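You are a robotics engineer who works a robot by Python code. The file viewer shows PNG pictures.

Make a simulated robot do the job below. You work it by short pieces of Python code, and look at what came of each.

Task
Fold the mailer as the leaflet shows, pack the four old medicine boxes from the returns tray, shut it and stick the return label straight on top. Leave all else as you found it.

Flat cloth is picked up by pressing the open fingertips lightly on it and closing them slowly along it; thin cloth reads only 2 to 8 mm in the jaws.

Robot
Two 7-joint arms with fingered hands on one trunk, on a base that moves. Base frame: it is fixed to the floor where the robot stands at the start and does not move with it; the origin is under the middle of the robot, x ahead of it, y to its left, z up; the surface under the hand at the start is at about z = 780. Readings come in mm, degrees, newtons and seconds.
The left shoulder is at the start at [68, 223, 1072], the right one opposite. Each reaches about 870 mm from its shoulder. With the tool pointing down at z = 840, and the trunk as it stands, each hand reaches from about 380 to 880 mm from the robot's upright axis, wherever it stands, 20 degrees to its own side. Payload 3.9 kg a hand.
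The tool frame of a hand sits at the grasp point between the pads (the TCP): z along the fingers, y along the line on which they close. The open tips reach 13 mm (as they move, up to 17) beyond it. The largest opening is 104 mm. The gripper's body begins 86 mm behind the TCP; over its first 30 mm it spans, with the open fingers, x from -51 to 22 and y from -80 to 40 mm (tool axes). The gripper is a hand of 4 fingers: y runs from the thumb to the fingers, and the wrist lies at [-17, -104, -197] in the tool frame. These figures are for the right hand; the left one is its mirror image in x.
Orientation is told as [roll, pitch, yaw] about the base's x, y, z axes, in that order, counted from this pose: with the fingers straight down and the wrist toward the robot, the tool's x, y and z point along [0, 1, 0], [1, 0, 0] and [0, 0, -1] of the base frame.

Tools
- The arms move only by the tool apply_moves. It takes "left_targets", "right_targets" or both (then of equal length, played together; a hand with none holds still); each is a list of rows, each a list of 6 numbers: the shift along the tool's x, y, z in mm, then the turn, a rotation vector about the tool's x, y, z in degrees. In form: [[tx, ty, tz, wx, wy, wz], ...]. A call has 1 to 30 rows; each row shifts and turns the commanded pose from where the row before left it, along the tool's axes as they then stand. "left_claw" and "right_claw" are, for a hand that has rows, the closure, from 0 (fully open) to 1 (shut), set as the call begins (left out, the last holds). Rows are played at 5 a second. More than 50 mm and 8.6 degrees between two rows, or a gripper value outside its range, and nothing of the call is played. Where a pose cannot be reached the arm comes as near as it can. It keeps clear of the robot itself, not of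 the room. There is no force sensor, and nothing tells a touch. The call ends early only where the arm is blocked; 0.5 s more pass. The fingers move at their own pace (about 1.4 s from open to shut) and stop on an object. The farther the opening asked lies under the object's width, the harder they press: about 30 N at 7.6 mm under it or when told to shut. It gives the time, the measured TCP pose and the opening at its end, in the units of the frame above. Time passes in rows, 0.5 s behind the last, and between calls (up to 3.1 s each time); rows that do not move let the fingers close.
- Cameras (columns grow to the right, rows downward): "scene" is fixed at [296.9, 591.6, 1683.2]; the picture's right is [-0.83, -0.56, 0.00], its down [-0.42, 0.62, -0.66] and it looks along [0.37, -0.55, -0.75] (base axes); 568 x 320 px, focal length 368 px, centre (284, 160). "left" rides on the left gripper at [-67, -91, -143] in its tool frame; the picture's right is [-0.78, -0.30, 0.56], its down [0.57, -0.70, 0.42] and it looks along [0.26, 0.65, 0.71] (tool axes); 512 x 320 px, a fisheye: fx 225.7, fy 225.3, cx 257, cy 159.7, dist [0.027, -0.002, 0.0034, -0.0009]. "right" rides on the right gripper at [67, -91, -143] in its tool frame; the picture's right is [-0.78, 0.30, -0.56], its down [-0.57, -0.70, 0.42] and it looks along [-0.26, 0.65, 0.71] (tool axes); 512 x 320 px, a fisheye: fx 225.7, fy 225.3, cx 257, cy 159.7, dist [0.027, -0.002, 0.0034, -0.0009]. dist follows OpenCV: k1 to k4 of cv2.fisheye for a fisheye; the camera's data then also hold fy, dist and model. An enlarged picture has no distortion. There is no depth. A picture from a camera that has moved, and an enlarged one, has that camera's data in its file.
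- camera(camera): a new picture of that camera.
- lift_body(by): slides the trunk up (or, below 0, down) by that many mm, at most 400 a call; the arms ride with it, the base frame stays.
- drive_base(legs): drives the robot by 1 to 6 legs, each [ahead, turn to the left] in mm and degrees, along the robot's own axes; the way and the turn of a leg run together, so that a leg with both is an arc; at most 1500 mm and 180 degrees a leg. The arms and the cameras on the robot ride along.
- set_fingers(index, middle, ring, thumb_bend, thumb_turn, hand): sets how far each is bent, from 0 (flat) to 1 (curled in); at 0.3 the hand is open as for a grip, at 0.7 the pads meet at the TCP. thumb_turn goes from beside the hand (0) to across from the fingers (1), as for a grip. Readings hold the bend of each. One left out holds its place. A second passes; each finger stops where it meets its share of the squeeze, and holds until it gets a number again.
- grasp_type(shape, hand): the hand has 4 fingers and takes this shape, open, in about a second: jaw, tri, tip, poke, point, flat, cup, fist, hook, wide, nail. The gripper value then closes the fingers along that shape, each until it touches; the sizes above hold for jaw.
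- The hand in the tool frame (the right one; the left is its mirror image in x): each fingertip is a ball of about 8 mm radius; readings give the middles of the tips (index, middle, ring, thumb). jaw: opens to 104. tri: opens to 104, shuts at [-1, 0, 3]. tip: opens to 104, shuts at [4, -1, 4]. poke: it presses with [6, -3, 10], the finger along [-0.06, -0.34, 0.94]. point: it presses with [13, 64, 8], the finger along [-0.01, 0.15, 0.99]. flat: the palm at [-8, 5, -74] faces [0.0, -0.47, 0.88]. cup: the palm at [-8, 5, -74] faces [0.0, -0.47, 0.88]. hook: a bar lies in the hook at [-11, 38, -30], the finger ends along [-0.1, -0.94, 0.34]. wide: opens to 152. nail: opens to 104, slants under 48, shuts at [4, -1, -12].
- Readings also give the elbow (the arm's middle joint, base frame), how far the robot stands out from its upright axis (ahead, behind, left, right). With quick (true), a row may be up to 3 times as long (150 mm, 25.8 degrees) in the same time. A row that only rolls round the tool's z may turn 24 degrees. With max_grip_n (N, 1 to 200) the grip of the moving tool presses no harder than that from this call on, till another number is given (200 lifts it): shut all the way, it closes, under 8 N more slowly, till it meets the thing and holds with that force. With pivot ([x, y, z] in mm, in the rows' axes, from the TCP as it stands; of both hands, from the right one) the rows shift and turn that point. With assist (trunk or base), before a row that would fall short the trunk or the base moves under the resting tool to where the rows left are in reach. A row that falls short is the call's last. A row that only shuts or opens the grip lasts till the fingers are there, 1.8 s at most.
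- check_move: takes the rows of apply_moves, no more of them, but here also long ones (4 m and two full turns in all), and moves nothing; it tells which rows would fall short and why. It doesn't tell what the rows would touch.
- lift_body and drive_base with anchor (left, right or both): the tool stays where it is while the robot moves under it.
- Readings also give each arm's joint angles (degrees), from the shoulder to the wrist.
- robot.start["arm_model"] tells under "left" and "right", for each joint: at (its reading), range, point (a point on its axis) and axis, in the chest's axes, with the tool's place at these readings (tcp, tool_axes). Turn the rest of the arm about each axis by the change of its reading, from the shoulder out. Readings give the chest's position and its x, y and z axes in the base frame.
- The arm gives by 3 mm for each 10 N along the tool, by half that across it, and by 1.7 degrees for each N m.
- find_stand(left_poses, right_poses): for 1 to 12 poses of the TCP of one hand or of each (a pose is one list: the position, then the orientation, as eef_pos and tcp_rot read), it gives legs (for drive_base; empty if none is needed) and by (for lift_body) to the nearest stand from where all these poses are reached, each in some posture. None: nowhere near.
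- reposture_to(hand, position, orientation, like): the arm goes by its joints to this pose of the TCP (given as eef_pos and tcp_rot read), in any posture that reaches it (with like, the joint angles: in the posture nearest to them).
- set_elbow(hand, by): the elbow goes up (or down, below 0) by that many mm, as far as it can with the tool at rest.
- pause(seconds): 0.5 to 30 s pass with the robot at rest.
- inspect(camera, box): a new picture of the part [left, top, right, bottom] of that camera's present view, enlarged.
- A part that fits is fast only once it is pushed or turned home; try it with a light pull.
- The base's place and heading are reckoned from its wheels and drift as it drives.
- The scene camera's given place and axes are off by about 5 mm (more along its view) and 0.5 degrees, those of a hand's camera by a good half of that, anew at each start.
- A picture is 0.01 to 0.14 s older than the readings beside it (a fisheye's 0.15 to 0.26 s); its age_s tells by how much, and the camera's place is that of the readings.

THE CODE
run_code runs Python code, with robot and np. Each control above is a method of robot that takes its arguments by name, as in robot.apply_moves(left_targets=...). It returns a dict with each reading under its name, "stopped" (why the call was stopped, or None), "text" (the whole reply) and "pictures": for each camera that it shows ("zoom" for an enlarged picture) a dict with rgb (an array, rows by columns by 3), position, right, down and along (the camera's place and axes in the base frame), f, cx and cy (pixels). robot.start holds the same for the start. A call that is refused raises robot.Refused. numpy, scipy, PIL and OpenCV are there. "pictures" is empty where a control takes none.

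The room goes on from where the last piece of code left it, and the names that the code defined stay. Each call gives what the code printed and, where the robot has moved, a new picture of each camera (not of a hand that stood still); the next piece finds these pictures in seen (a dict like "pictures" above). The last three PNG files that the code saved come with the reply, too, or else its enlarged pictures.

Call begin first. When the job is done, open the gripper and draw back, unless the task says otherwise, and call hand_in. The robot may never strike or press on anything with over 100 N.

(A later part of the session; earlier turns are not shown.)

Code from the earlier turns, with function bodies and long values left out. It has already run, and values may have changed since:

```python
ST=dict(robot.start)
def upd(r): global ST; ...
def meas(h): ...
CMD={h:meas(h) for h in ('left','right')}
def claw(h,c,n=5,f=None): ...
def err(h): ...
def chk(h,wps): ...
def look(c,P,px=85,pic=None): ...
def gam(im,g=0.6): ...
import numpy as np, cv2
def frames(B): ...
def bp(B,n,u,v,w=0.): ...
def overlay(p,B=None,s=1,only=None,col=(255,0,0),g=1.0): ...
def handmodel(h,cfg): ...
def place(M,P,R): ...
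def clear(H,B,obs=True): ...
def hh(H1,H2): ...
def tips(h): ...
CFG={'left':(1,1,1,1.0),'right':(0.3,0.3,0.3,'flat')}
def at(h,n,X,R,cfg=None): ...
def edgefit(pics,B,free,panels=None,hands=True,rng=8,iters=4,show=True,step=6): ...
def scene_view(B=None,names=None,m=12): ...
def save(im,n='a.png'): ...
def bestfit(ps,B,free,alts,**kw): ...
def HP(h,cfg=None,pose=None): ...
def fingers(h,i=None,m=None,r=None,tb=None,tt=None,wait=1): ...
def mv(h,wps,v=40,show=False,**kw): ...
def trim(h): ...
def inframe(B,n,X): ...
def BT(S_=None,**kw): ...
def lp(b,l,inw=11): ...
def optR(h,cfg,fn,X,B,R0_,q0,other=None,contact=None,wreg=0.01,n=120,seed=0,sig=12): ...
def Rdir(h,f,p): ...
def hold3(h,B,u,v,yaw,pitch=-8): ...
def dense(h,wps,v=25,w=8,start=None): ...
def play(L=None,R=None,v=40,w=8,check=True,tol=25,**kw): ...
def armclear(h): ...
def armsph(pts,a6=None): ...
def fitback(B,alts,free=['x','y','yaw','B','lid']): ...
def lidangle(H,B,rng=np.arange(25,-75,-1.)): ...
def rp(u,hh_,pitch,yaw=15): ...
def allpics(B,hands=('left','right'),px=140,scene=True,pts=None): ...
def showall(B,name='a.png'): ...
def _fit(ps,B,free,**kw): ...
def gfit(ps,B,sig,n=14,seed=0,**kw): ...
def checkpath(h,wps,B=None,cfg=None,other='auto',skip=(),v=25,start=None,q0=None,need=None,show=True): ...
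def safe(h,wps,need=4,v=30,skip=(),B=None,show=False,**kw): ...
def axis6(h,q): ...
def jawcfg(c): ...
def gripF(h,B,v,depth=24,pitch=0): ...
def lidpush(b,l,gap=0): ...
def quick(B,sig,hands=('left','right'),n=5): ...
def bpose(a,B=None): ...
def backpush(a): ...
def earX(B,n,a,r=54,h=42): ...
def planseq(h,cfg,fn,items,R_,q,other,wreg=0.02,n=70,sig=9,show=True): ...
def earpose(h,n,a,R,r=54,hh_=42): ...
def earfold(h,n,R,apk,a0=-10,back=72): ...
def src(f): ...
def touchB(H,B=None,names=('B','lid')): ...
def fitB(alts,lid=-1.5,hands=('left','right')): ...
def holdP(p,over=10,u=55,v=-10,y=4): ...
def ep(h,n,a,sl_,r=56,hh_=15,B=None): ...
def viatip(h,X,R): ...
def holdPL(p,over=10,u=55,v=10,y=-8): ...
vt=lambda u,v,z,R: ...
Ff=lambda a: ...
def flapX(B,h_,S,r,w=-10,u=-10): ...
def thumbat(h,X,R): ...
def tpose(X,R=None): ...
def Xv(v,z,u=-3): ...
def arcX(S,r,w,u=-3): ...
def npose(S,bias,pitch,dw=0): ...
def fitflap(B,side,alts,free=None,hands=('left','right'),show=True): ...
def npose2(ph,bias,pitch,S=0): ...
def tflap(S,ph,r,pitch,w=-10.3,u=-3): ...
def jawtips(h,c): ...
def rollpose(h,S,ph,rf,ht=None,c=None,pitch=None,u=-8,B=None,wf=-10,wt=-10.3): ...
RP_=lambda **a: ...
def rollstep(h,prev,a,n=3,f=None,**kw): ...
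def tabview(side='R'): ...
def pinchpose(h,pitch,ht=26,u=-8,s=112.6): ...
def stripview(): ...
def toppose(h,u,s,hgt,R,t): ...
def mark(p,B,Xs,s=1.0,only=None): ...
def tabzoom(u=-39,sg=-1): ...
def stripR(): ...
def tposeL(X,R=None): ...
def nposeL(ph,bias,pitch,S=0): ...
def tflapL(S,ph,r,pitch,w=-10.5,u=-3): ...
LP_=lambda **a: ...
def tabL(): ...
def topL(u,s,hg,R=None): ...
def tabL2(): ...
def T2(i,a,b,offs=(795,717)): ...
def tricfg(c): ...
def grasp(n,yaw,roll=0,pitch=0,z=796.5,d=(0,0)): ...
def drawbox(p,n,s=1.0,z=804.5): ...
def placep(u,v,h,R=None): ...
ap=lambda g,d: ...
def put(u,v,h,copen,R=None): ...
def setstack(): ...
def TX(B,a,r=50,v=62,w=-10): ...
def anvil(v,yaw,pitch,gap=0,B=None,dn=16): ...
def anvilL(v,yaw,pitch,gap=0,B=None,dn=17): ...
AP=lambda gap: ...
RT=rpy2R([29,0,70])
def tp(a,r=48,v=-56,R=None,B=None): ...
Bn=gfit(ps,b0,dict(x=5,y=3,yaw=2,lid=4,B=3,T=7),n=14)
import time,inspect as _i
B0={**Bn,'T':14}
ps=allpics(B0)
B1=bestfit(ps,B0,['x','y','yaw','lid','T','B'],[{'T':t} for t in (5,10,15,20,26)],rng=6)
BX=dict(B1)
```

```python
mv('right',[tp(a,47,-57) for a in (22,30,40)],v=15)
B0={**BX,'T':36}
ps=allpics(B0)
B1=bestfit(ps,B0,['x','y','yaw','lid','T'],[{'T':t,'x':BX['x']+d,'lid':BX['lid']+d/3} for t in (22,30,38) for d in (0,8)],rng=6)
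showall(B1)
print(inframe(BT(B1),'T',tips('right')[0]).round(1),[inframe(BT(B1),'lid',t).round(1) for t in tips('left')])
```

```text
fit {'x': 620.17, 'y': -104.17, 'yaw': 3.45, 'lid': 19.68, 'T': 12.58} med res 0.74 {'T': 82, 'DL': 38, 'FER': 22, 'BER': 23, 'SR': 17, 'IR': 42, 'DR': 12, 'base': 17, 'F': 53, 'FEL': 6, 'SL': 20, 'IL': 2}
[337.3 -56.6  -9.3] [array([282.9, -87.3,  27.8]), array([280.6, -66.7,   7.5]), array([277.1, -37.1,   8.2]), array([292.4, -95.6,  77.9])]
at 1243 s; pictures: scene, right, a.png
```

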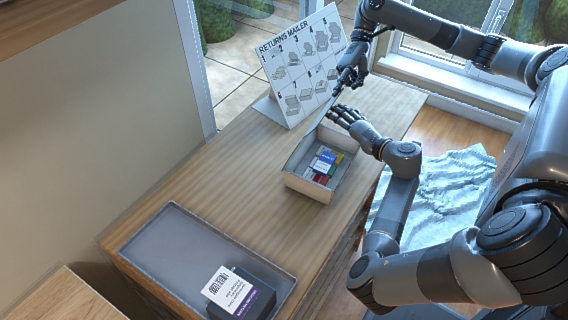

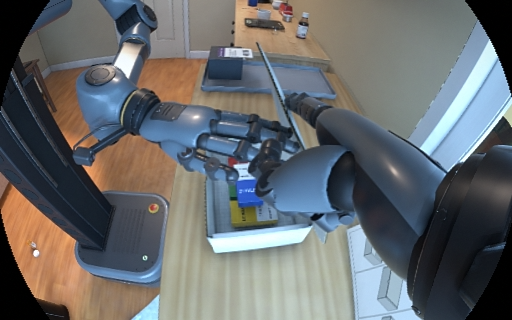

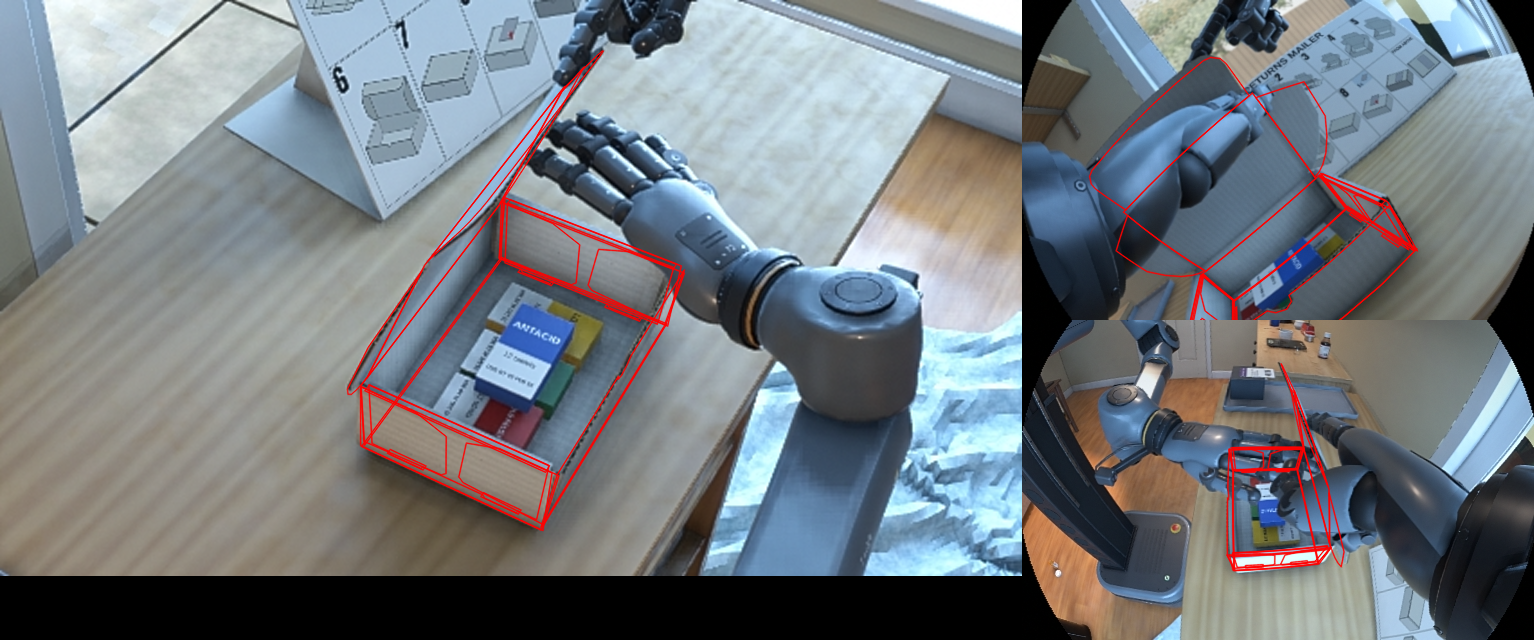

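```python
BX=dict(B1); setstack()
X0=tips('right')[0]; X1=TX({**BX,'lid':3},0,55,-57,-14); print(X0,X1)
wp=[at('right','index',(X0+X1)/2+[0,0,3],RT),at('right','index',X1,RT)]
checkpath('right',wp,B=BT(lid=3,T=0),skip=[('index','T')])
mv('right',wp,v=25)
B0={**BX,'T':0,'lid':10}
ps=allpics(B0)
B1=bestfit(ps,B0,['x','y','yaw','lid','T','B','F'],[{'T':t,'lid':l} for t in (0,6) for l in (4,9,14)],rng=6)
showall(B1)
print(inframe(BT(B1),'T',tips('right')[0]).round(1),[inframe(BT(B1),'lid',t).round(1) for t in tips('left')])
```

```text
[ 640.1 -159.7 1035.2] [ 711.8 -155.7 1049. ]
right path: ik 0.0 margin 14 j2 54 hh 40 | thumb/T 17@3 middle/T 21@3 ring/T 32@2 middle/lid 39@2 ring/lid 41@1 of 3
fit {'x': 615.03, 'y': -106.21, 'yaw': 1.07, 'lid': 3.77, 'T': 2.18, 'B': 86.23, 'F': 92.29} med res 0.65 {'T': 57, 'DR': 42, 'F': 22, 'DL': 47, 'FER': 7, 'BER': 17, 'SR': 26, 'IR': 44, 'base': 14, 'SL': 22, 'IL': 14, 'BEL': 5}
[340.4 -52.2 -18.5] [array([268.6, -85.2,  59.2]), array([272.3, -63.8,  40. ]), array([270.2, -33.4,  40.4]), array([263.2, -95.5, 109.6])]
at 1244 s; pictures: scene, right, a.png
```

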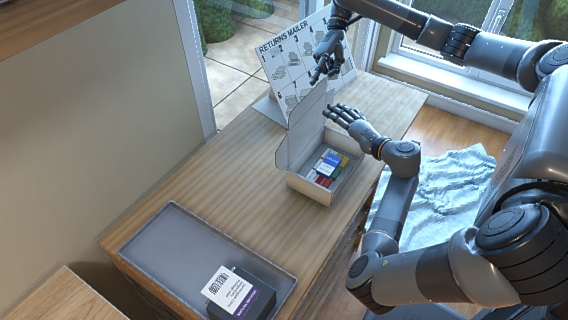

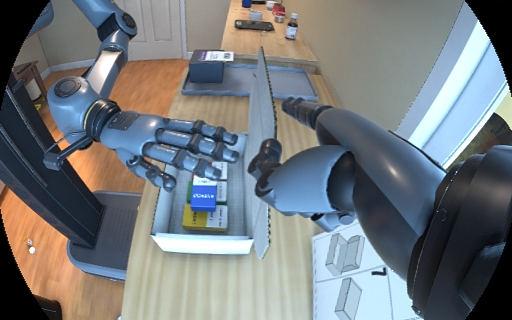

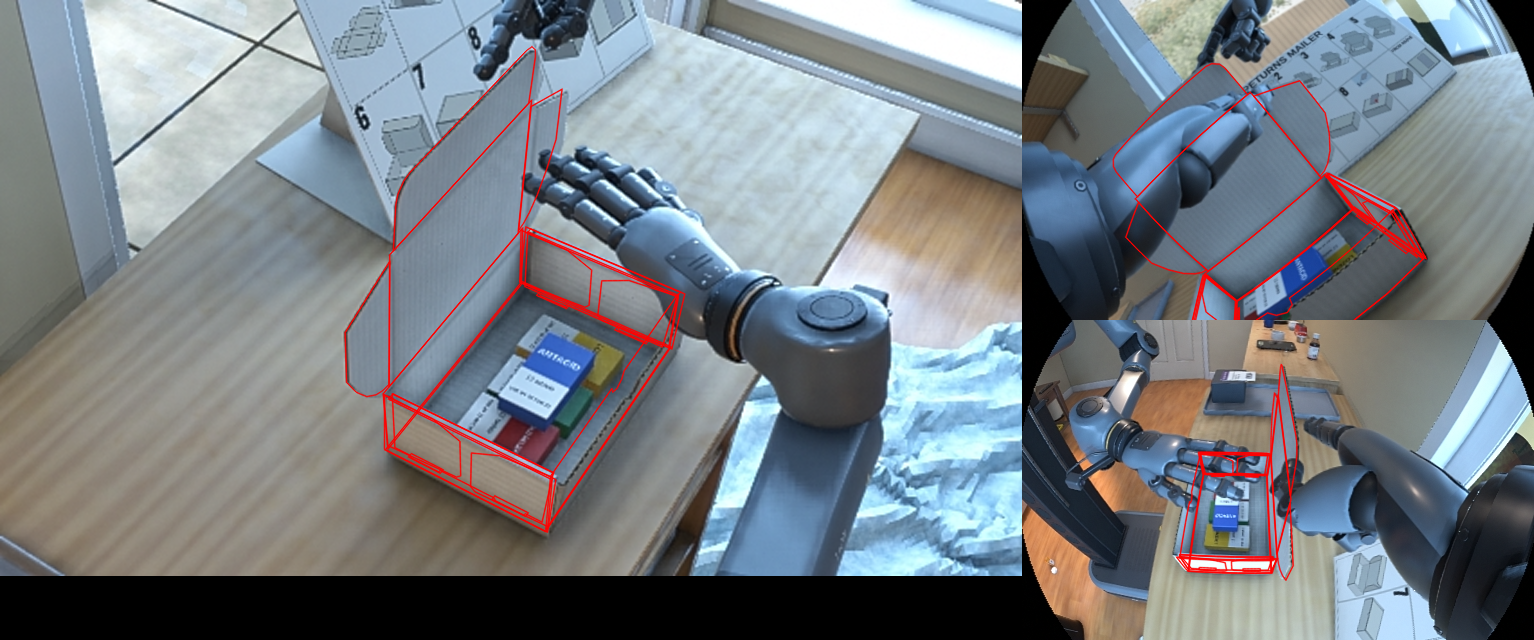

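```python
BX={**B1,'F':85}; setstack()
BL={**BX,'lid':5}
seq=[(2,57,5),(12,55,8),(22,53,11),(35,51,14),(50,49,17),(62,47,19),(70,46,20)]
for a,r,dn in seq:
    PL=anvilL(-62,-17,-36,0,BL,dn); PR=tp(a,r,-52,B=BL)
    HL=HP('left',pose=PL); HR=HP('right',pose=PR); Bq=BT(BL,T=a)
    print(a,PL[0].round(),PR[0].round(),'hh %.1f'%hh(HL,HR),[(round(d,1),k) for d,k in sorted([(float(d),k) for k,d in clear(HL,Bq).items()])[:4]],[(round(d,1),k) for d,k in sorted([(float(d),k) for k,d in clear(HR,Bq).items()])[:2]])
print(chk('left',[anvilL(-62,-17,-36,0,BL,5),anvilL(-62,-17,-36,0,BL,20)]))
```

```text
2 [ 608. -156.  911.] [ 668. -248. 1022.] hh 48.3 [(-0.0, ('middle', 'lid')), (0.8, ('ring', 'lid')), (1.4, ('middle', 'T')), (2.6, ('ring', 'T'))] [(-0.4, ('index', 'T')), (13.7, ('thumb', 'T'))]
12 [ 608. -156.  908.] [ 658. -248. 1020.] hh 46.1 [(-0.0, ('middle', 'lid')), (0.8, ('ring', 'lid')), (3.2, ('middle', 'T')), (4.4, ('ring', 'T'))] [(-0.4, ('index', 'T')), (13.9, ('thumb', 'T'))]
22 [ 609. -156.  905.] [ 649. -248. 1017.] hh 43.0 [(0.0, ('middle', 'lid')), (0.8, ('ring', 'lid')), (5.3, ('middle', 'T')), (6.6, ('ring', 'T'))] [(-0.4, ('index', 'T')), (13.8, ('thumb', 'T'))]
35 [ 609. -156.  902.] [ 639. -249. 1011.] hh 38.4 [(0.0, ('middle', 'lid')), (0.8, ('ring', 'lid')), (7.7, ('middle', 'T')), (8.9, ('ring', 'T'))] [(-0.4, ('index', 'T')), (13.9, ('thumb', 'T'))]
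50 [ 609. -156.  899.] [ 629. -249. 1002.] hh 31.7 [(0.0, ('middle', 'lid')), (0.8, ('ring', 'lid')), (10.3, ('middle', 'T')), (11.5, ('ring', 'T'))] [(-0.3, ('index', 'T')), (14.2, ('thumb', 'T'))]
62 [ 609. -156.  897.] [ 624. -249.  994.] hh 24.8 [(0.0, ('middle', 'lid')), (0.8, ('ring', 'lid')), (12.0, ('middle', 'T')), (13.2, ('ring', 'T'))] [(-0.3, ('index', 'T')), (14.1, ('thumb', 'T'))]
70 [ 609. -156.  896.] [ 621. -249.  988.] hh 19.6 [(0.0, ('middle', 'lid')), (0.8, ('ring', 'lid')), (12.9, ('middle', 'T')), (14.0, ('ring', 'T'))] [(-0.2, ('index', 'T')), (14.3, ('middle', 'T'))]
every row is in reach
left fingertips at the last pose, as now bent (base frame): [[664.0, -188.0, 971.0], [683.0, -166.0, 975.0], [681.0, -136.0, 973.0], [613.0, -199.0, 967.0]]
at 1244 s; pictures: scene
```

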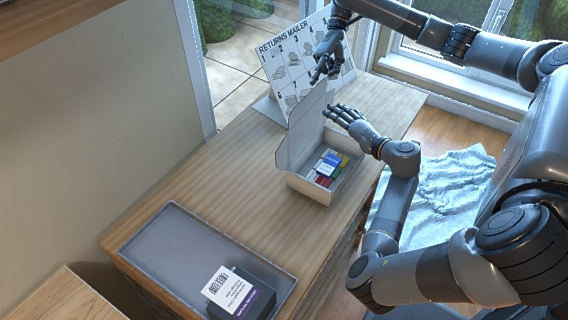

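```python
mv('left',[anvilL(-62,-17,-36,12,BL,4),anvilL(-62,-17,-36,1,BL,4)],v=25)
print(err('left'),err('right'))
seq=[(0,58,4),(6,57,6),(12,55,8),(17,54,10),(22,52,12),(28,50,14),(35,48,16)]
play(L=[anvilL(-62,-17,-36,0,BL,dn) for a,r,dn in seq],R=[tp(a,r,-52,B=BL) for a,r,dn in seq],v=15,show=False)
B0={**BL,'T':30}
ps=allpics(B0)
B1=bestfit(ps,B0,['x','y','yaw','lid','T'],[{'T':t,'x':BX['x']+d,'lid':5+d/2.5} for t in (14,22,30) for d in (0,8,16)],rng=6)
showall(B1)
print(inframe(BT(B1),'T',tips('right')[0]).round(1),[inframe(BT(B1),'lid',t).round(1) for t in tips('left')])
```

```text
(array([ 1.1,  1.9, -0.1]), array([ 0.4, -0.2,  0.3])) (array([ 1.6, -1.3,  1.4]), array([-0.4,  0. , -0.1]))
fit {'x': 610.46, 'y': -103.79, 'yaw': 0.39, 'lid': 4.01, 'T': 15.36} med res 0.58 {'T': 76, 'DL': 56, 'BER': 25, 'SR': 21, 'IR': 53, 'DR': 52, 'F': 67, 'FEL': 7, 'BEL': 1, 'SL': 21, 'IL': 2, 'FER': 21, 'base': 18}
[340.7 -54.   -6.7] [array([273.3, -85.2,  29. ]), array([282.3, -62.8,   9.7]), array([274.9, -33.2,  10.7]), array([267. , -96. ,  79.1])]
at 1247 s; pictures: scene, right, left, a.png
```

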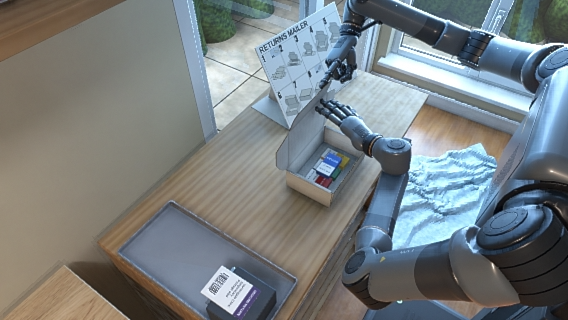

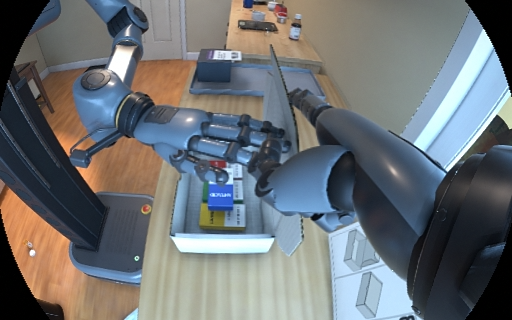

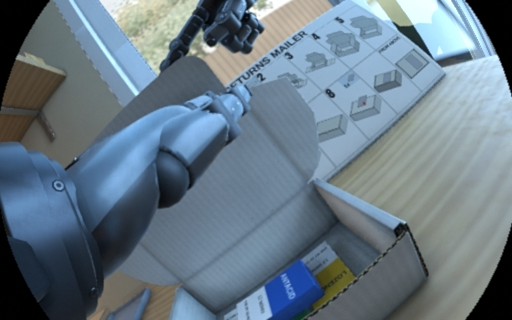

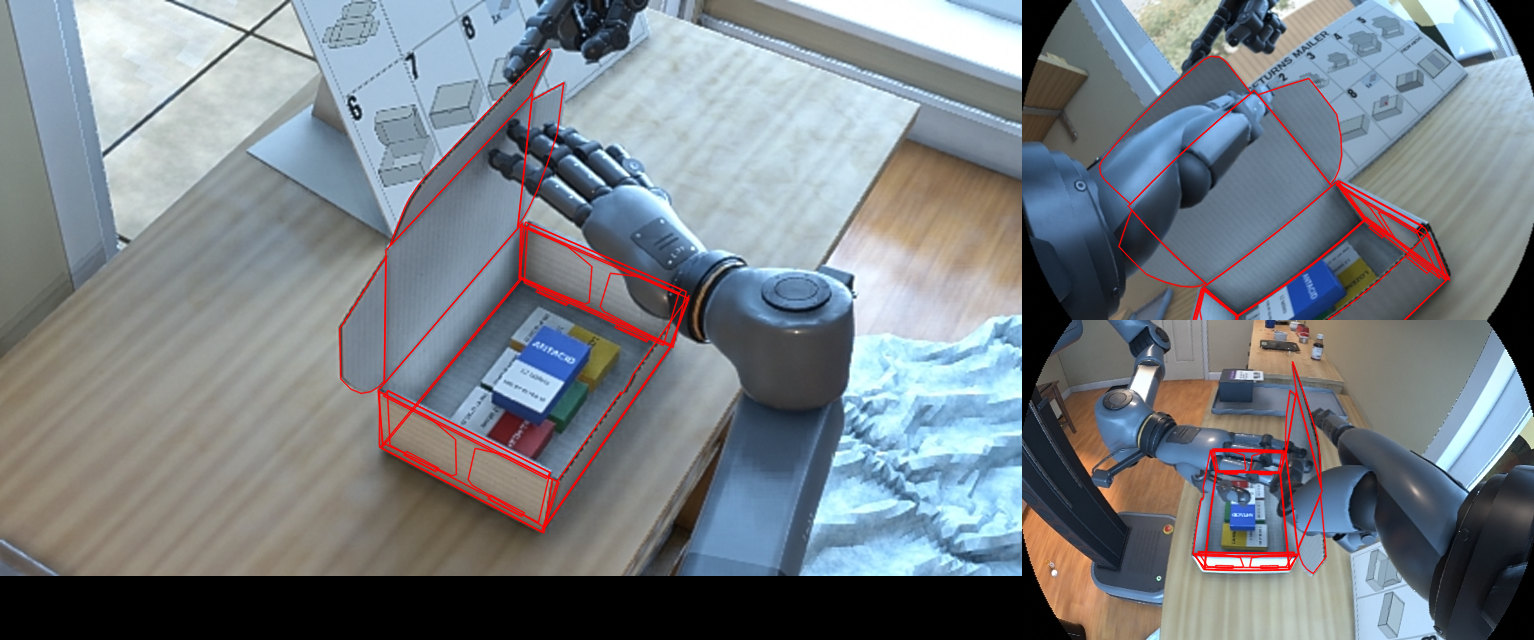

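```python
for h in ('left','right'): print(h,ST[h+'_bend'],ST[h+'_fingertips'],err(h))
print(tips('right')[0],TX(BL,35,48,-52))
p=look('right',bp(B1,'T',290,-80,0),px=150); 
save(overlay(p,B1,1.5),'a.png')
```

```text
left [0.01, 0.0, 0.0, 0.71, 0.0] [[-16.3, 94.6, -24.2], [10.9, 109.3, -24.0], [38.8, 96.9, -23.9], [-41.6, 55.4, -46.4]] (array([-2. ,  0.8,  3.3]), array([-0. , -1.7,  0.1]))
right [0.0, 1.0, 1.0, 1.0, 0.87] [[16.8, 101.8, -32.5], [-11.3, -7.5, -55.4], [-29.4, -9.8, -61.3], [18.4, 30.6, -25.7]] (array([ 2.9, -3.1,  3.1]), array([ 0.2, -0.1, -1. ]))
[ 680.  -157.4 1047.1] [ 670.5 -157.2 1037.9]
at 1247 s; pictures: a.png
```

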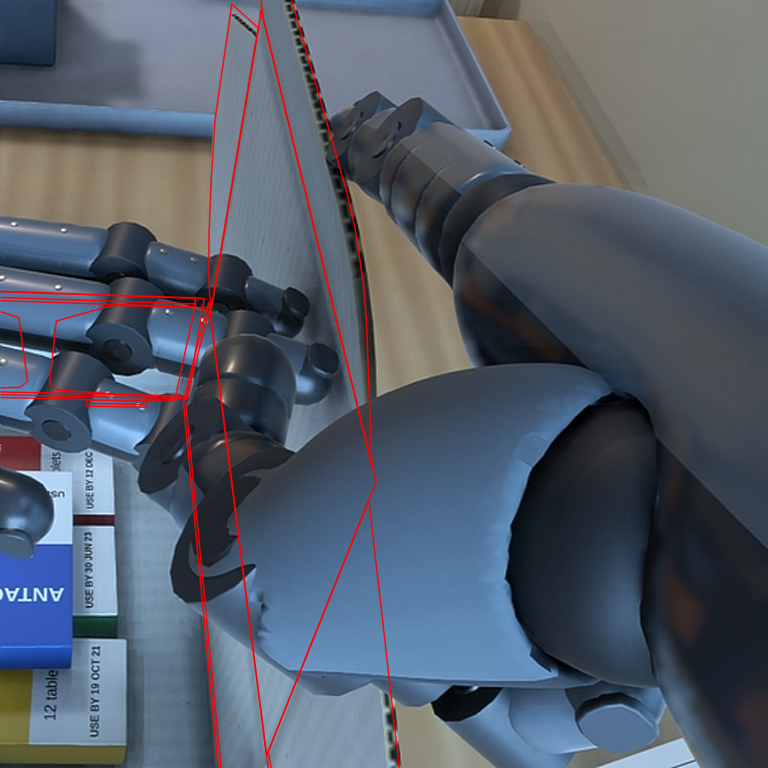

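```python
BL2={**B1}
PL0=CMD['left']
def tpd(a,r,v=-54,B=None,R=None):
    P,R=tp(a,r,v,R=R,B=B or BL2); return P-np.array([2.9,-3.1,3.1]),R
print(CMD['right'][0],tpd(19,53)[0])
seq=[(24,52,1),(30,51,2),(37,50,3),(44,49,4)]
L=[(PL0[0]+[0,0,-d],PL0[1]) for a,r,d in seq]; Rr=[tpd(a,r) for a,r,d in seq]
play(L=L,R=Rr,v=15,show=False)
B0={**BL2,'T':40}
ps=allpics(B0)
B1=bestfit(ps,B0,['x','y','yaw','lid','T'],[{'T':t,'x':BL2['x']+d,'lid':4+d/2.5} for t in (24,32,40) for d in (0,8)],rng=6)
showall(B1)
print(inframe(BT(B1),'T',tips('right')[0]).round(1),[inframe(BT(B1),'lid',t).round(1) for t in tips('left')])
for h in ('left','right'): print(h,ST[h+'_bend'],ST[h+'_fingertips'],err(h))
```

```text
[ 639.7 -248.8 1007.1] [ 641.3 -249.5 1007.2]
fit {'x': 616.9, 'y': -105.25, 'yaw': 0.31, 'lid': 7.29, 'T': 27.35} med res 0.56 {'T': 74, 'DL': 53, 'BER': 18, 'SR': 21, 'IR': 36, 'DR': 48, 'base': 17, 'F': 30, 'FEL': 2, 'BEL': 1, 'SL': 19, 'IL': 3, 'FER': 15}
[339.2 -51.   -6.1] [array([276.4, -84.3,  28. ]), array([281.5, -62.2,   8.2]), array([276.9, -32.2,   9.8]), array([272.3, -95.3,  78.3])]
left [0.01, 0.0, 0.0, 0.71, 0.0] [[-16.3, 94.6, -24.2], [10.6, 107.9, -21.5], [38.8, 96.9, -23.9], [-41.6, 55.4, -46.4]] (array([-1.3, -0.3,  7.6]), array([-0.2, -2.4,  0.2]))
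right [0.0, 1.0, 1.0, 1.0, 0.87] [[17.3, 103.8, -36.6], [-11.3, -7.5, -55.4], [-29.4, -9.8, -61.3], [18.4, 30.6, -25.7]] (array([ 2.4, -1.9,  4.1]), array([ 0.5, -0.1, -1.1]))
at 1248 s; pictures: scene, right, a.png
```

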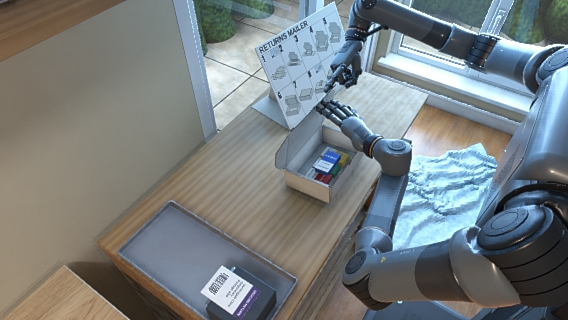

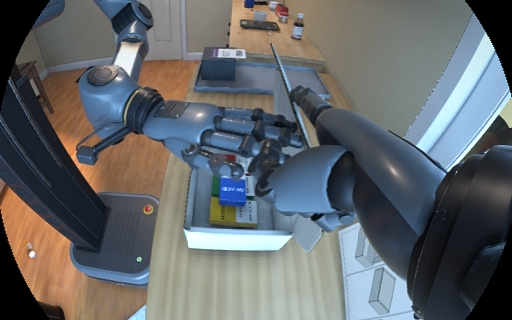

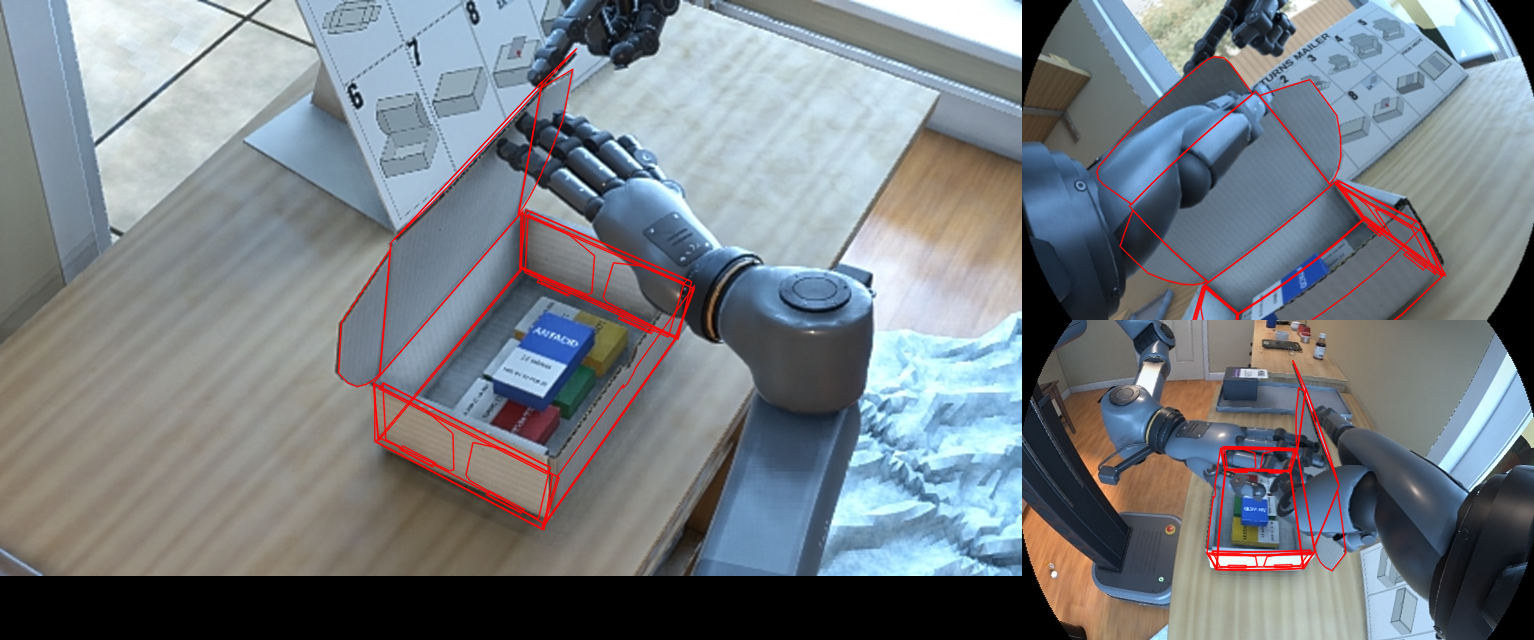

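```python
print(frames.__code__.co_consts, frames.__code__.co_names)
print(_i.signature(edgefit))
save(gam(scene_view(B1)['rgb'],1.0) if False else overlay(scene_view(B1),None,2.0),'a.png')
```

```text
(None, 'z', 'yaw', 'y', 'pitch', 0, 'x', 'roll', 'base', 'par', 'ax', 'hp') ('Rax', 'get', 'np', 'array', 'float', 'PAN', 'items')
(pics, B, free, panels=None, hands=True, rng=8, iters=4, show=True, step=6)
at 1248 s; pictures: a.png
```

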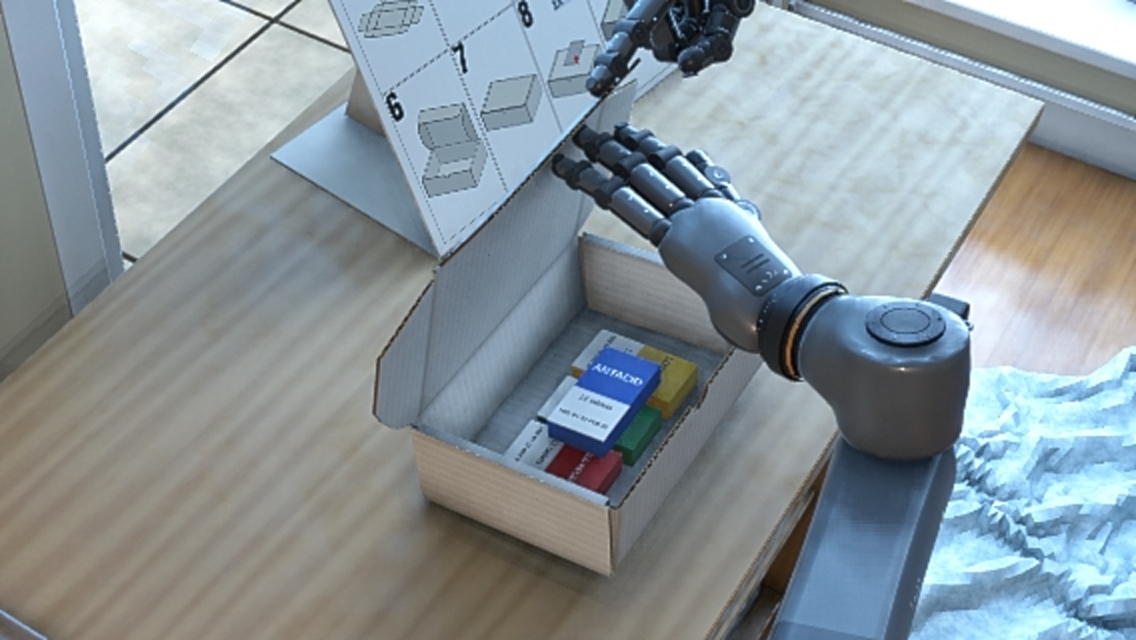

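```python
def tilt(B,p,dl=None):
    return {**B,'pitch':p,'z':784.1+74*np.sin(np.radians(p)),'lid':B['lid']+(p if dl is None else dl)}
alts=[{k:tilt(B1,p)[k] for k in ('pitch','z','lid')}|{'x':B1['x']-p*0.6} for p in (4,8,12,16)]
B2=bestfit(ps,{**B1,'pitch':0},['x','y','z','yaw','pitch','lid','T','B'],alts,rng=6)
showall(B2)
print(bp(B2,'base',74,0),bp(B2,'base',-74,0))
```

```text
fit {'x': 612.02, 'y': -103.91, 'z': 793.76, 'yaw': 0.14, 'pitch': 6.93, 'lid': 11.89, 'T': 26.89, 'B': 88.67} med res 0.51 {'T': 74, 'DL': 49, 'BER': 17, 'SR': 25, 'IR': 46, 'DR': 45, 'base': 18, 'F': 60, 'FEL': 4, 'SL': 21, 'IL': 2, 'FER': 12}
[ 685.5 -103.7  784.8] [ 538.6 -104.1  802.7]
at 1248 s; pictures: a.png
```

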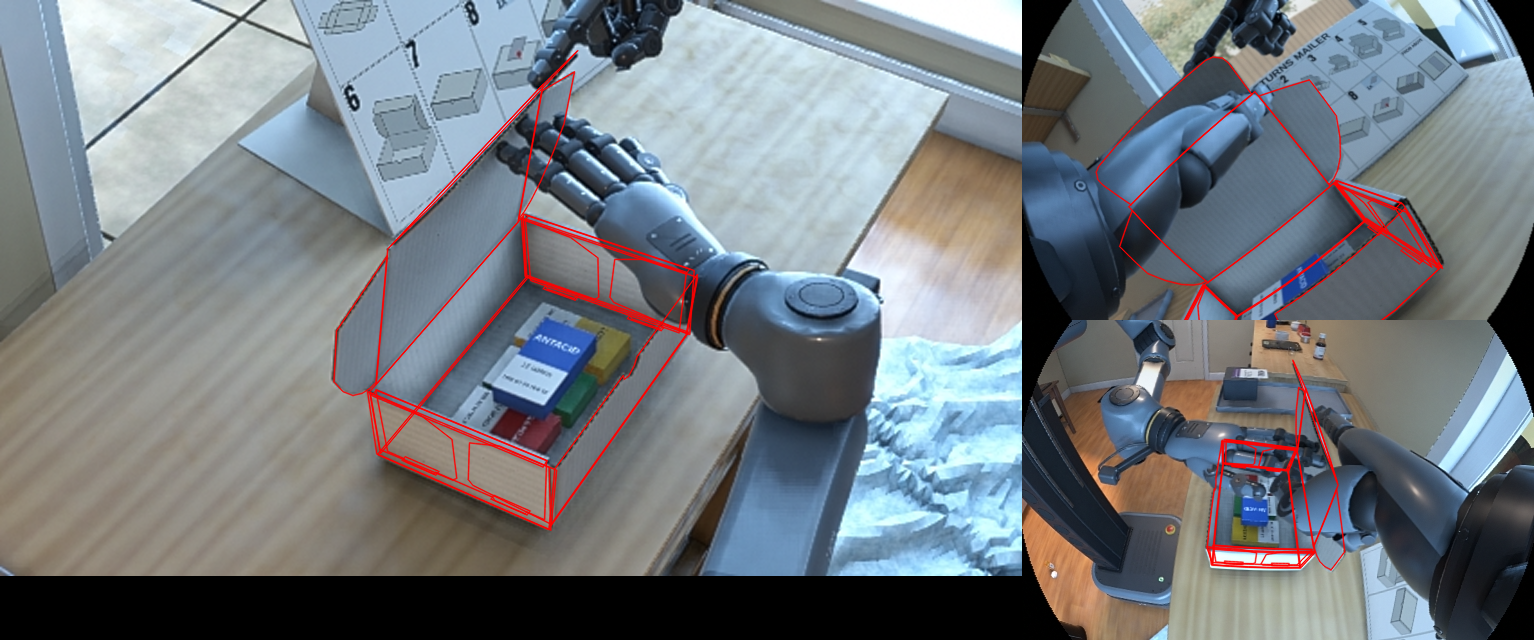

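```python
def TXf(B,a,r,v,w=-10): return bp({**B,'T':a,'z':B['z']-1.8},'T',287+r,v,w)
Xc=tips('right')[0]; print(inframe({**B2,'z':B2['z']-1.8},'T',Xc))
PR0=CMD['right']; PL0=CMD['left']
seq=[(36,1),(42,2),(48,3),(54,4)]
X30=TXf(B2,30,52,-53)
Rr=[(PR0[0]+TXf(B2,a,52,-53)-X30+[-d,0,0],PR0[1]) for a,d in seq]
L=[(PL0[0]+[-d,0,d*0.8],PL0[1]) for a,d in seq]
print(hh(HP('left',pose=L[-1]),HP('right',pose=Rr[-1])))
play(L=L,R=Rr,v=15,show=False)
ps=allpics({**B2,'T':50})
alts=[{k:tilt({**B2,'lid':5},p)[k] for k in ('pitch','z','lid')}|{'T':t,'x':B2['x']+d} for p in (1,5,9) for t in (42,52) for d in (0,)]
B3=bestfit(ps,B2,['x','y','z','yaw','pitch','lid','T'],alts,rng=6)
showall(B3)
print(inframe({**B3,'z':B3['z']-1.8},'T',tips('right')[0]).round(1),[inframe({**B3,'z':B3['z']-1.8},'lid',t).round(1) for t in tips('left')])
for h in ('left','right'): print(h,ST[h+'_bend'],ST[h+'_fingertips'],err(h))
```

```text
[338.8 -52.2  -6.3]
10.846637041406066
fit {'x': 613.77, 'y': -104.84, 'z': 795.38, 'yaw': 0.24, 'pitch': 9.92, 'lid': 18.3, 'T': 39.57} med res 0.49 {'T': 77, 'DL': 40, 'BER': 16, 'SR': 25, 'IR': 39, 'DR': 41, 'base': 23, 'F': 50, 'FEL': 2, 'SL': 20, 'IL': 6, 'FER': 13}
[340.4 -51.9  -7.5] [array([285.4, -84.6,  29.9]), array([284. , -62.1,  11.1]), array([284.8, -32.5,  11.7]), array([284.1, -95.6,  80.4])]
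left [0.01, 0.01, 0.0, 0.71, 0.0] [[-16.3, 94.6, -24.2], [10.7, 103.9, -17.6], [38.8, 96.9, -23.9], [-41.6, 55.4, -46.4]] (array([-3.5, -0.3,  7.5]), array([-0.4, -2.8,  0.1]))
right [0.0, 1.0, 1.0, 1.0, 0.87] [[17.6, 105.1, -39.8], [-11.3, -7.5, -55.4], [-29.4, -9.8, -61.3], [18.4, 30.6, -25.7]] (array([ 4.6, -2.6,  4.7]), array([ 0.4,  0. , -1.9]))
at 1250 s; pictures: scene, right, left, a.png
```

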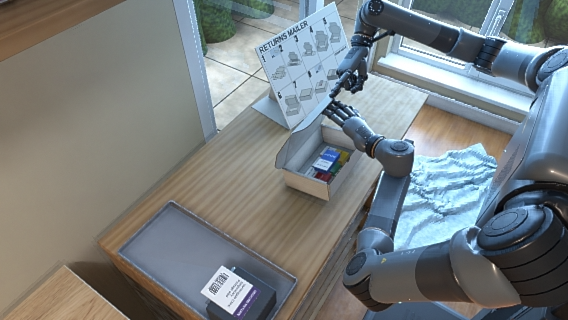

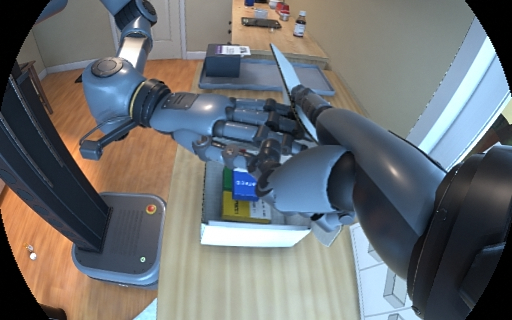

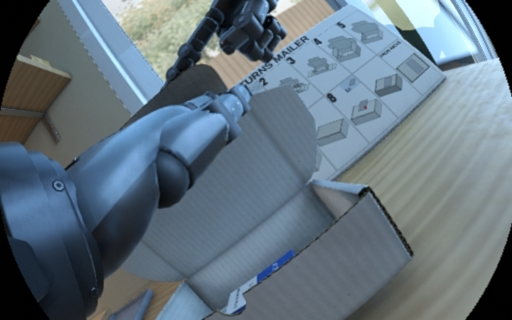

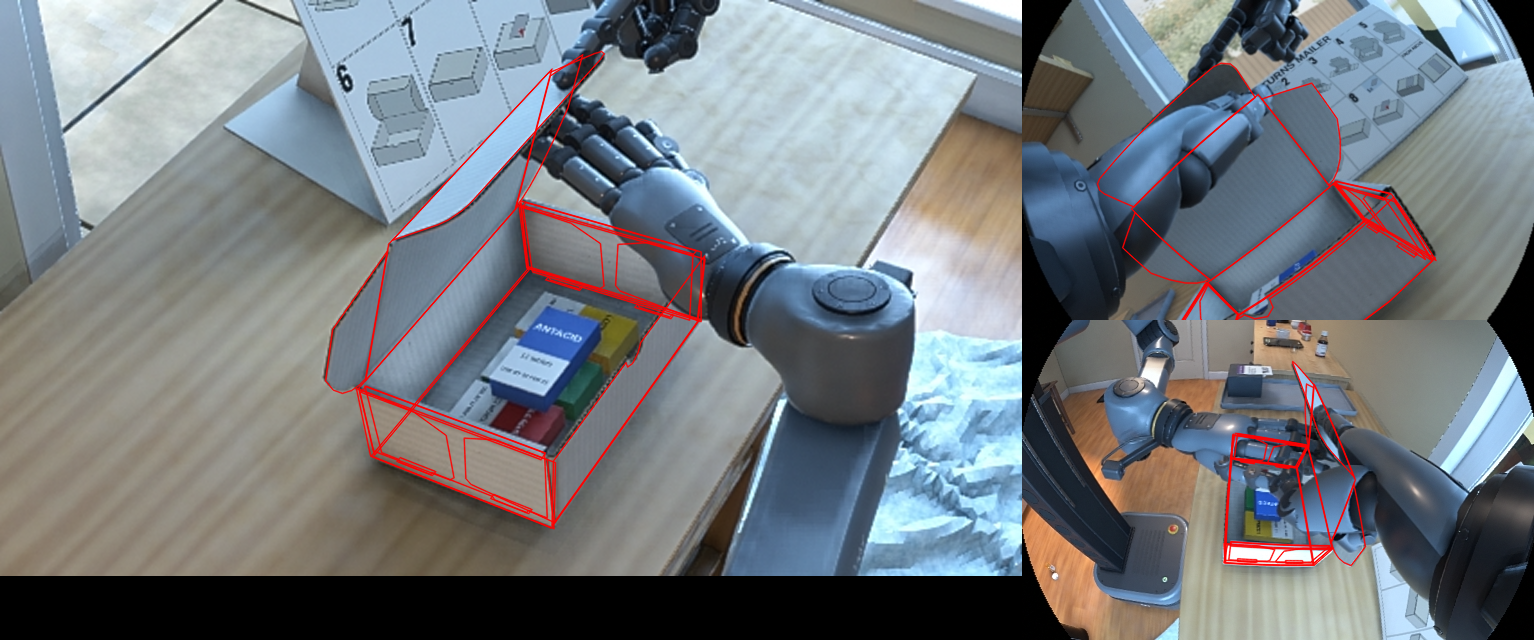

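```python
def report(B):
    Bz={**B,'z':B['z']-1.8}
    print('R tip in T',inframe(Bz,'T',tips('right')[0]).round(1),tips('right')[0].round(1),'L in lid',[inframe(Bz,'lid',t).round(1) for t in tips('left')[1:3]])
    for h in ('left','right'): print(h,ST[h+'_fingertips'][:3],[x.round(1) for x in err(h)])
def refit(B,Ts,ps_=(0,4,8,12),free=('x','y','z','yaw','pitch','lid','T'),lids=(None,),hands=('left','right')):
    ps=allpics({**B,'T':Ts[len(Ts)//2]},hands=hands)
    base={**B,'lid':B['lid']-B.get('pitch',0)}
    alts=[{k:tilt({**base,'lid':base['lid']+(dl or 0)},p)[k] for k in ('pitch','z','lid')}|{'T':t} for p in ps_ for t in Ts for dl in lids]
    return bestfit(ps,B,list(free),alts,rng=6)
PR0=CMD['right']; PL0=CMD['left']
seq=[(45,2),(49,4),(53,6),(57,8)]
X0=TXf(B3,41,53,-52)
Rr=[(PR0[0]+TXf(B3,a,53,-52)-X0+[-d*0.6,0,-d*0.4],PR0[1]) for a,d in seq]
L=[(PL0[0]+[-d*1.2,0,d*0.3],PL0[1]) for a,d in seq]
print(hh(HP('left',pose=L[-1]),HP('right',pose=Rr[-1])))
play(L=L,R=Rr,v=15,show=False)
B4=refit(B3,(46,54),ps_=(2,6,10),lids=(0,4)); showall(B4); report(B4)
```

```text
-3.2527813160842296
fit {'x': 614.71, 'y': -105.12, 'z': 795.15, 'yaw': 0.18, 'pitch': 9.61, 'lid': 21.82, 'T': 40.11} med res 0.37 {'T': 80, 'DL': 39, 'BER': 15, 'SR': 22, 'IR': 33, 'DR': 48, 'base': 14, 'F': 52, 'FEL': 2, 'SL': 19, 'IL': 2, 'FER': 10}
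R tip in T [342.3 -48.7  -7.3] [ 634.6 -153.7 1028.5] L in lid [array([283.9, -62.7,   9.8]), array([285. , -31.6,  12.1])]
left [[-16.3, 94.6, -24.2], [10.4, 104.4, -16.6], [39.4, 95.6, -24.0]] [array([-2.9, -0.2,  4.4]), array([-0. , -2.3,  0.1])]
right [[19.5, 109.8, -48.3], [-11.3, -7.5, -55.4], [-29.4, -9.8, -61.3]] [array([ 2.7, -2.8,  6.2]), array([ 1. , -0.3, -1.7])]
at 1251 s; pictures: scene, right, left, a.png
```

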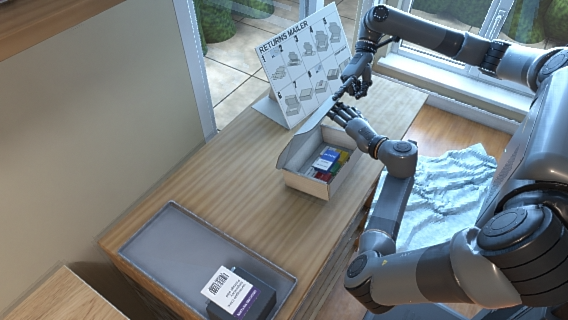

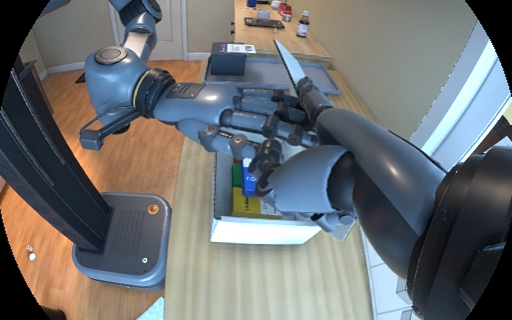

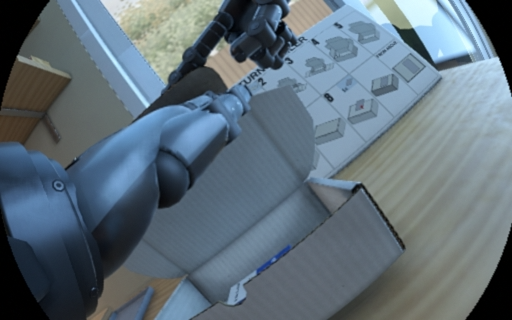

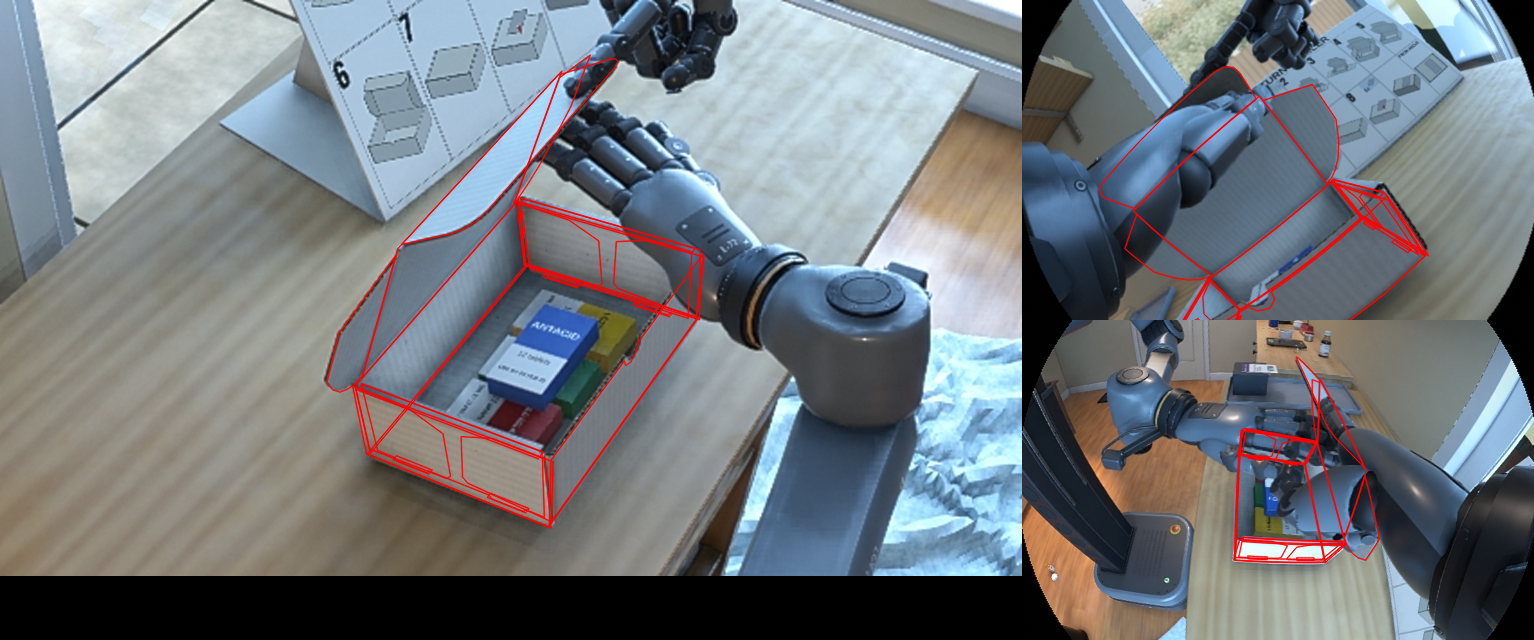

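```python
mv('right',[(PR0[0]+[-3,0,-2],PR0[1])],v=15)
print(ST['right_fingertips'][0])
upd(robot.apply_moves(right_targets=[[0]*6]*3,left_targets=[[0]*6]*3,max_grip_n=200))
print(ST['right_fingertips'],ST['right_shape'],ST['left_shape'])
B5=refit(B4,(38,46),ps_=(2,6,10),lids=(0,)); showall(B5); report(B5)
```

```text
[18.6, 108.7, -46.4]
[[17.1, 102.2, -32.1], [-11.3, -7.5, -55.4], [-29.4, -9.8, -61.3], [18.4, 30.6, -25.7]] fingers flat
fit {'x': 615.32, 'y': -106.56, 'z': 795.95, 'yaw': 0.88, 'pitch': 9.43, 'lid': 21.88, 'T': 41.49} med res 0.44 {'T': 82, 'DL': 29, 'BER': 14, 'SR': 23, 'IR': 42, 'DR': 42, 'base': 19, 'F': 50, 'FEL': 1, 'SL': 20, 'IL': 7, 'FER': 10}
R tip in T [338.3 -49.2  -6.1] [ 636.3 -155.4 1025. ] L in lid [array([282.6, -60.9,  10. ]), array([283.5, -32. ,   9.7])]
left [[-16.3, 94.6, -24.2], [11.0, 104.5, -18.5], [38.5, 97.9, -24.3]] [array([-2.2,  0.6,  3.3]), array([ 0.3, -1.7, -0.1])]
right [[17.1, 102.2, -32.1], [-11.3, -7.5, -55.4], [-29.4, -9.8, -61.3]] [array([ 2.2, -0.6,  6.3]), array([ 0.8, -0.4, -0.7])]
at 1253 s; pictures: scene, right, a.png
```

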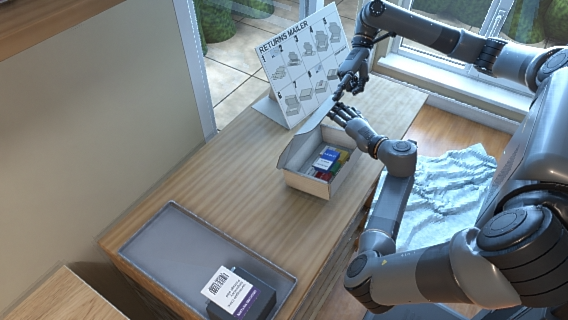

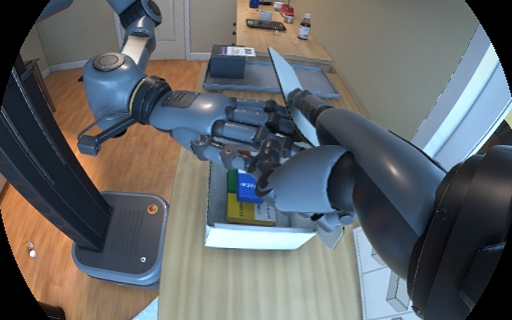

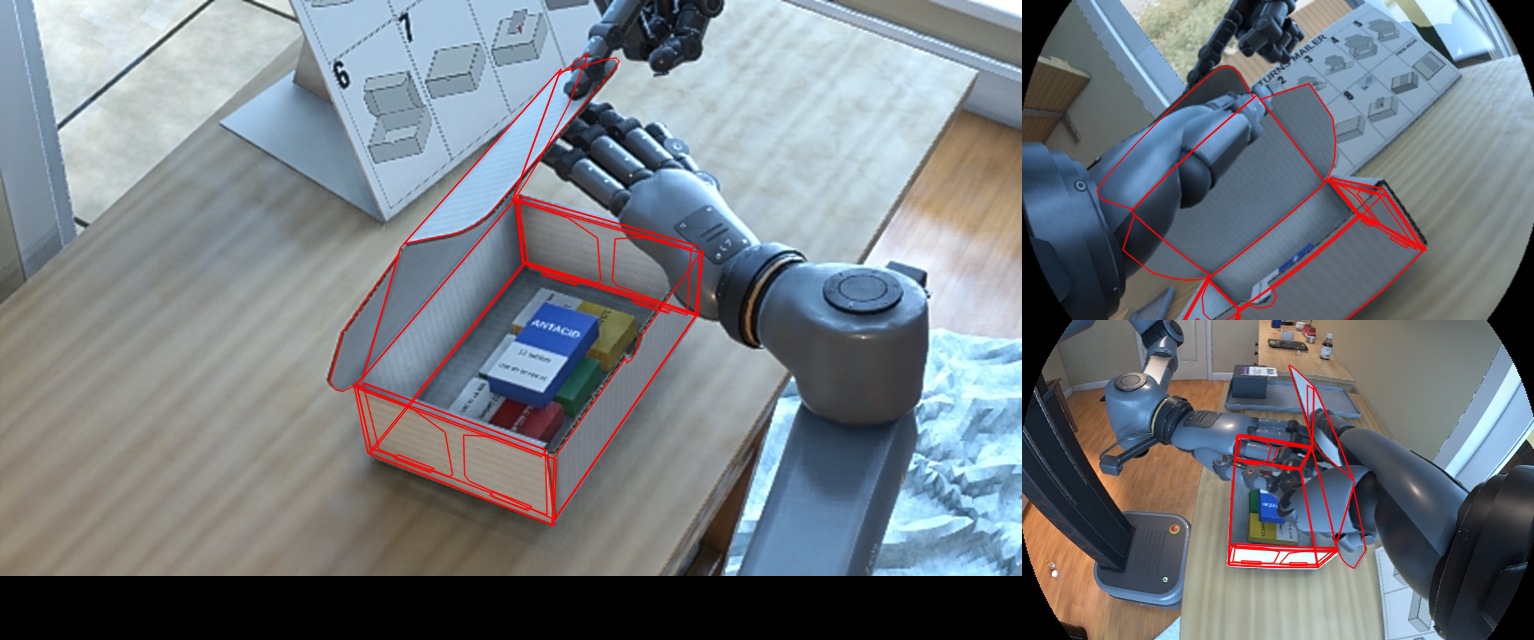

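```python
def hh2(H1,H2,n=3):
    out=[]
    for a,A in H1.items():
        for b,Bb in H2.items():
            A=np.asarray(A);Bb=np.asarray(Bb)
            d=np.linalg.norm(A[:,None,:3]-Bb[None,:,:3],axis=2)-A[:,None,3]-Bb[None,:,3]; out.append((round(float(d.min()),1),a,b))
    return sorted(out)[:n]
print(hh2(HP('left',pose=meas('left')),HP('right',pose=meas('right'))))
PR0=CMD['right']; PL0=CMD['left']
X0=TXf(B5,44,51,-49)
for a in (50,56,62,68):
    d=TXf(B5,a,51,-49)-X0; m=meas('right')
    print(a,d.round(),hh2(HP('left',pose=meas('left')),HP('right',pose=(m[0]+d,m[1]))),sorted([(round(float(x),1),k) for k,x in clear(HP('left',pose=meas('left')),{**B5,'T':a,'z':B5['z']-1.8},obs=False).items()])[:4])
```

```text
[(10.5, 'middle', 'index'), (19.0, 'index', 'index'), (24.9, 'ring', 'index')]
50 [-4. -0. -4.] [(6.5, 'middle', 'index'), (14.7, 'index', 'index'), (22.6, 'ring', 'index')] [(-0.1, ('middle', 'T')), (1.0, ('middle', 'lid')), (1.0, ('ring', 'T')), (1.9, ('ring', 'lid'))]
56 [-7. -0. -8.] [(2.3, 'middle', 'index'), (10.6, 'index', 'index'), (20.6, 'ring', 'index')] [(-0.7, ('middle', 'T')), (0.4, ('ring', 'T')), (1.0, ('middle', 'lid')), (1.9, ('ring', 'lid'))]
62 [ -9.  -0. -13.] [(-1.9, 'middle', 'index'), (6.7, 'index', 'index'), (18.7, 'ring', 'index')] [(-1.4, ('middle', 'T')), (-0.4, ('ring', 'T')), (1.0, ('middle', 'lid')), (1.9, ('ring', 'lid'))]
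68 [-12.  -0. -18.] [(-5.5, 'middle', 'index'), (3.1, 'index', 'index'), (16.5, 'thumb', 'thumb')] [(-4.3, ('middle', 'T')), (-3.0, ('ring', 'T')), (-0.5, ('index', 'T')), (1.0, ('middle', 'lid'))]
at 1253 s; pictures: none, as the robot has not moved
```

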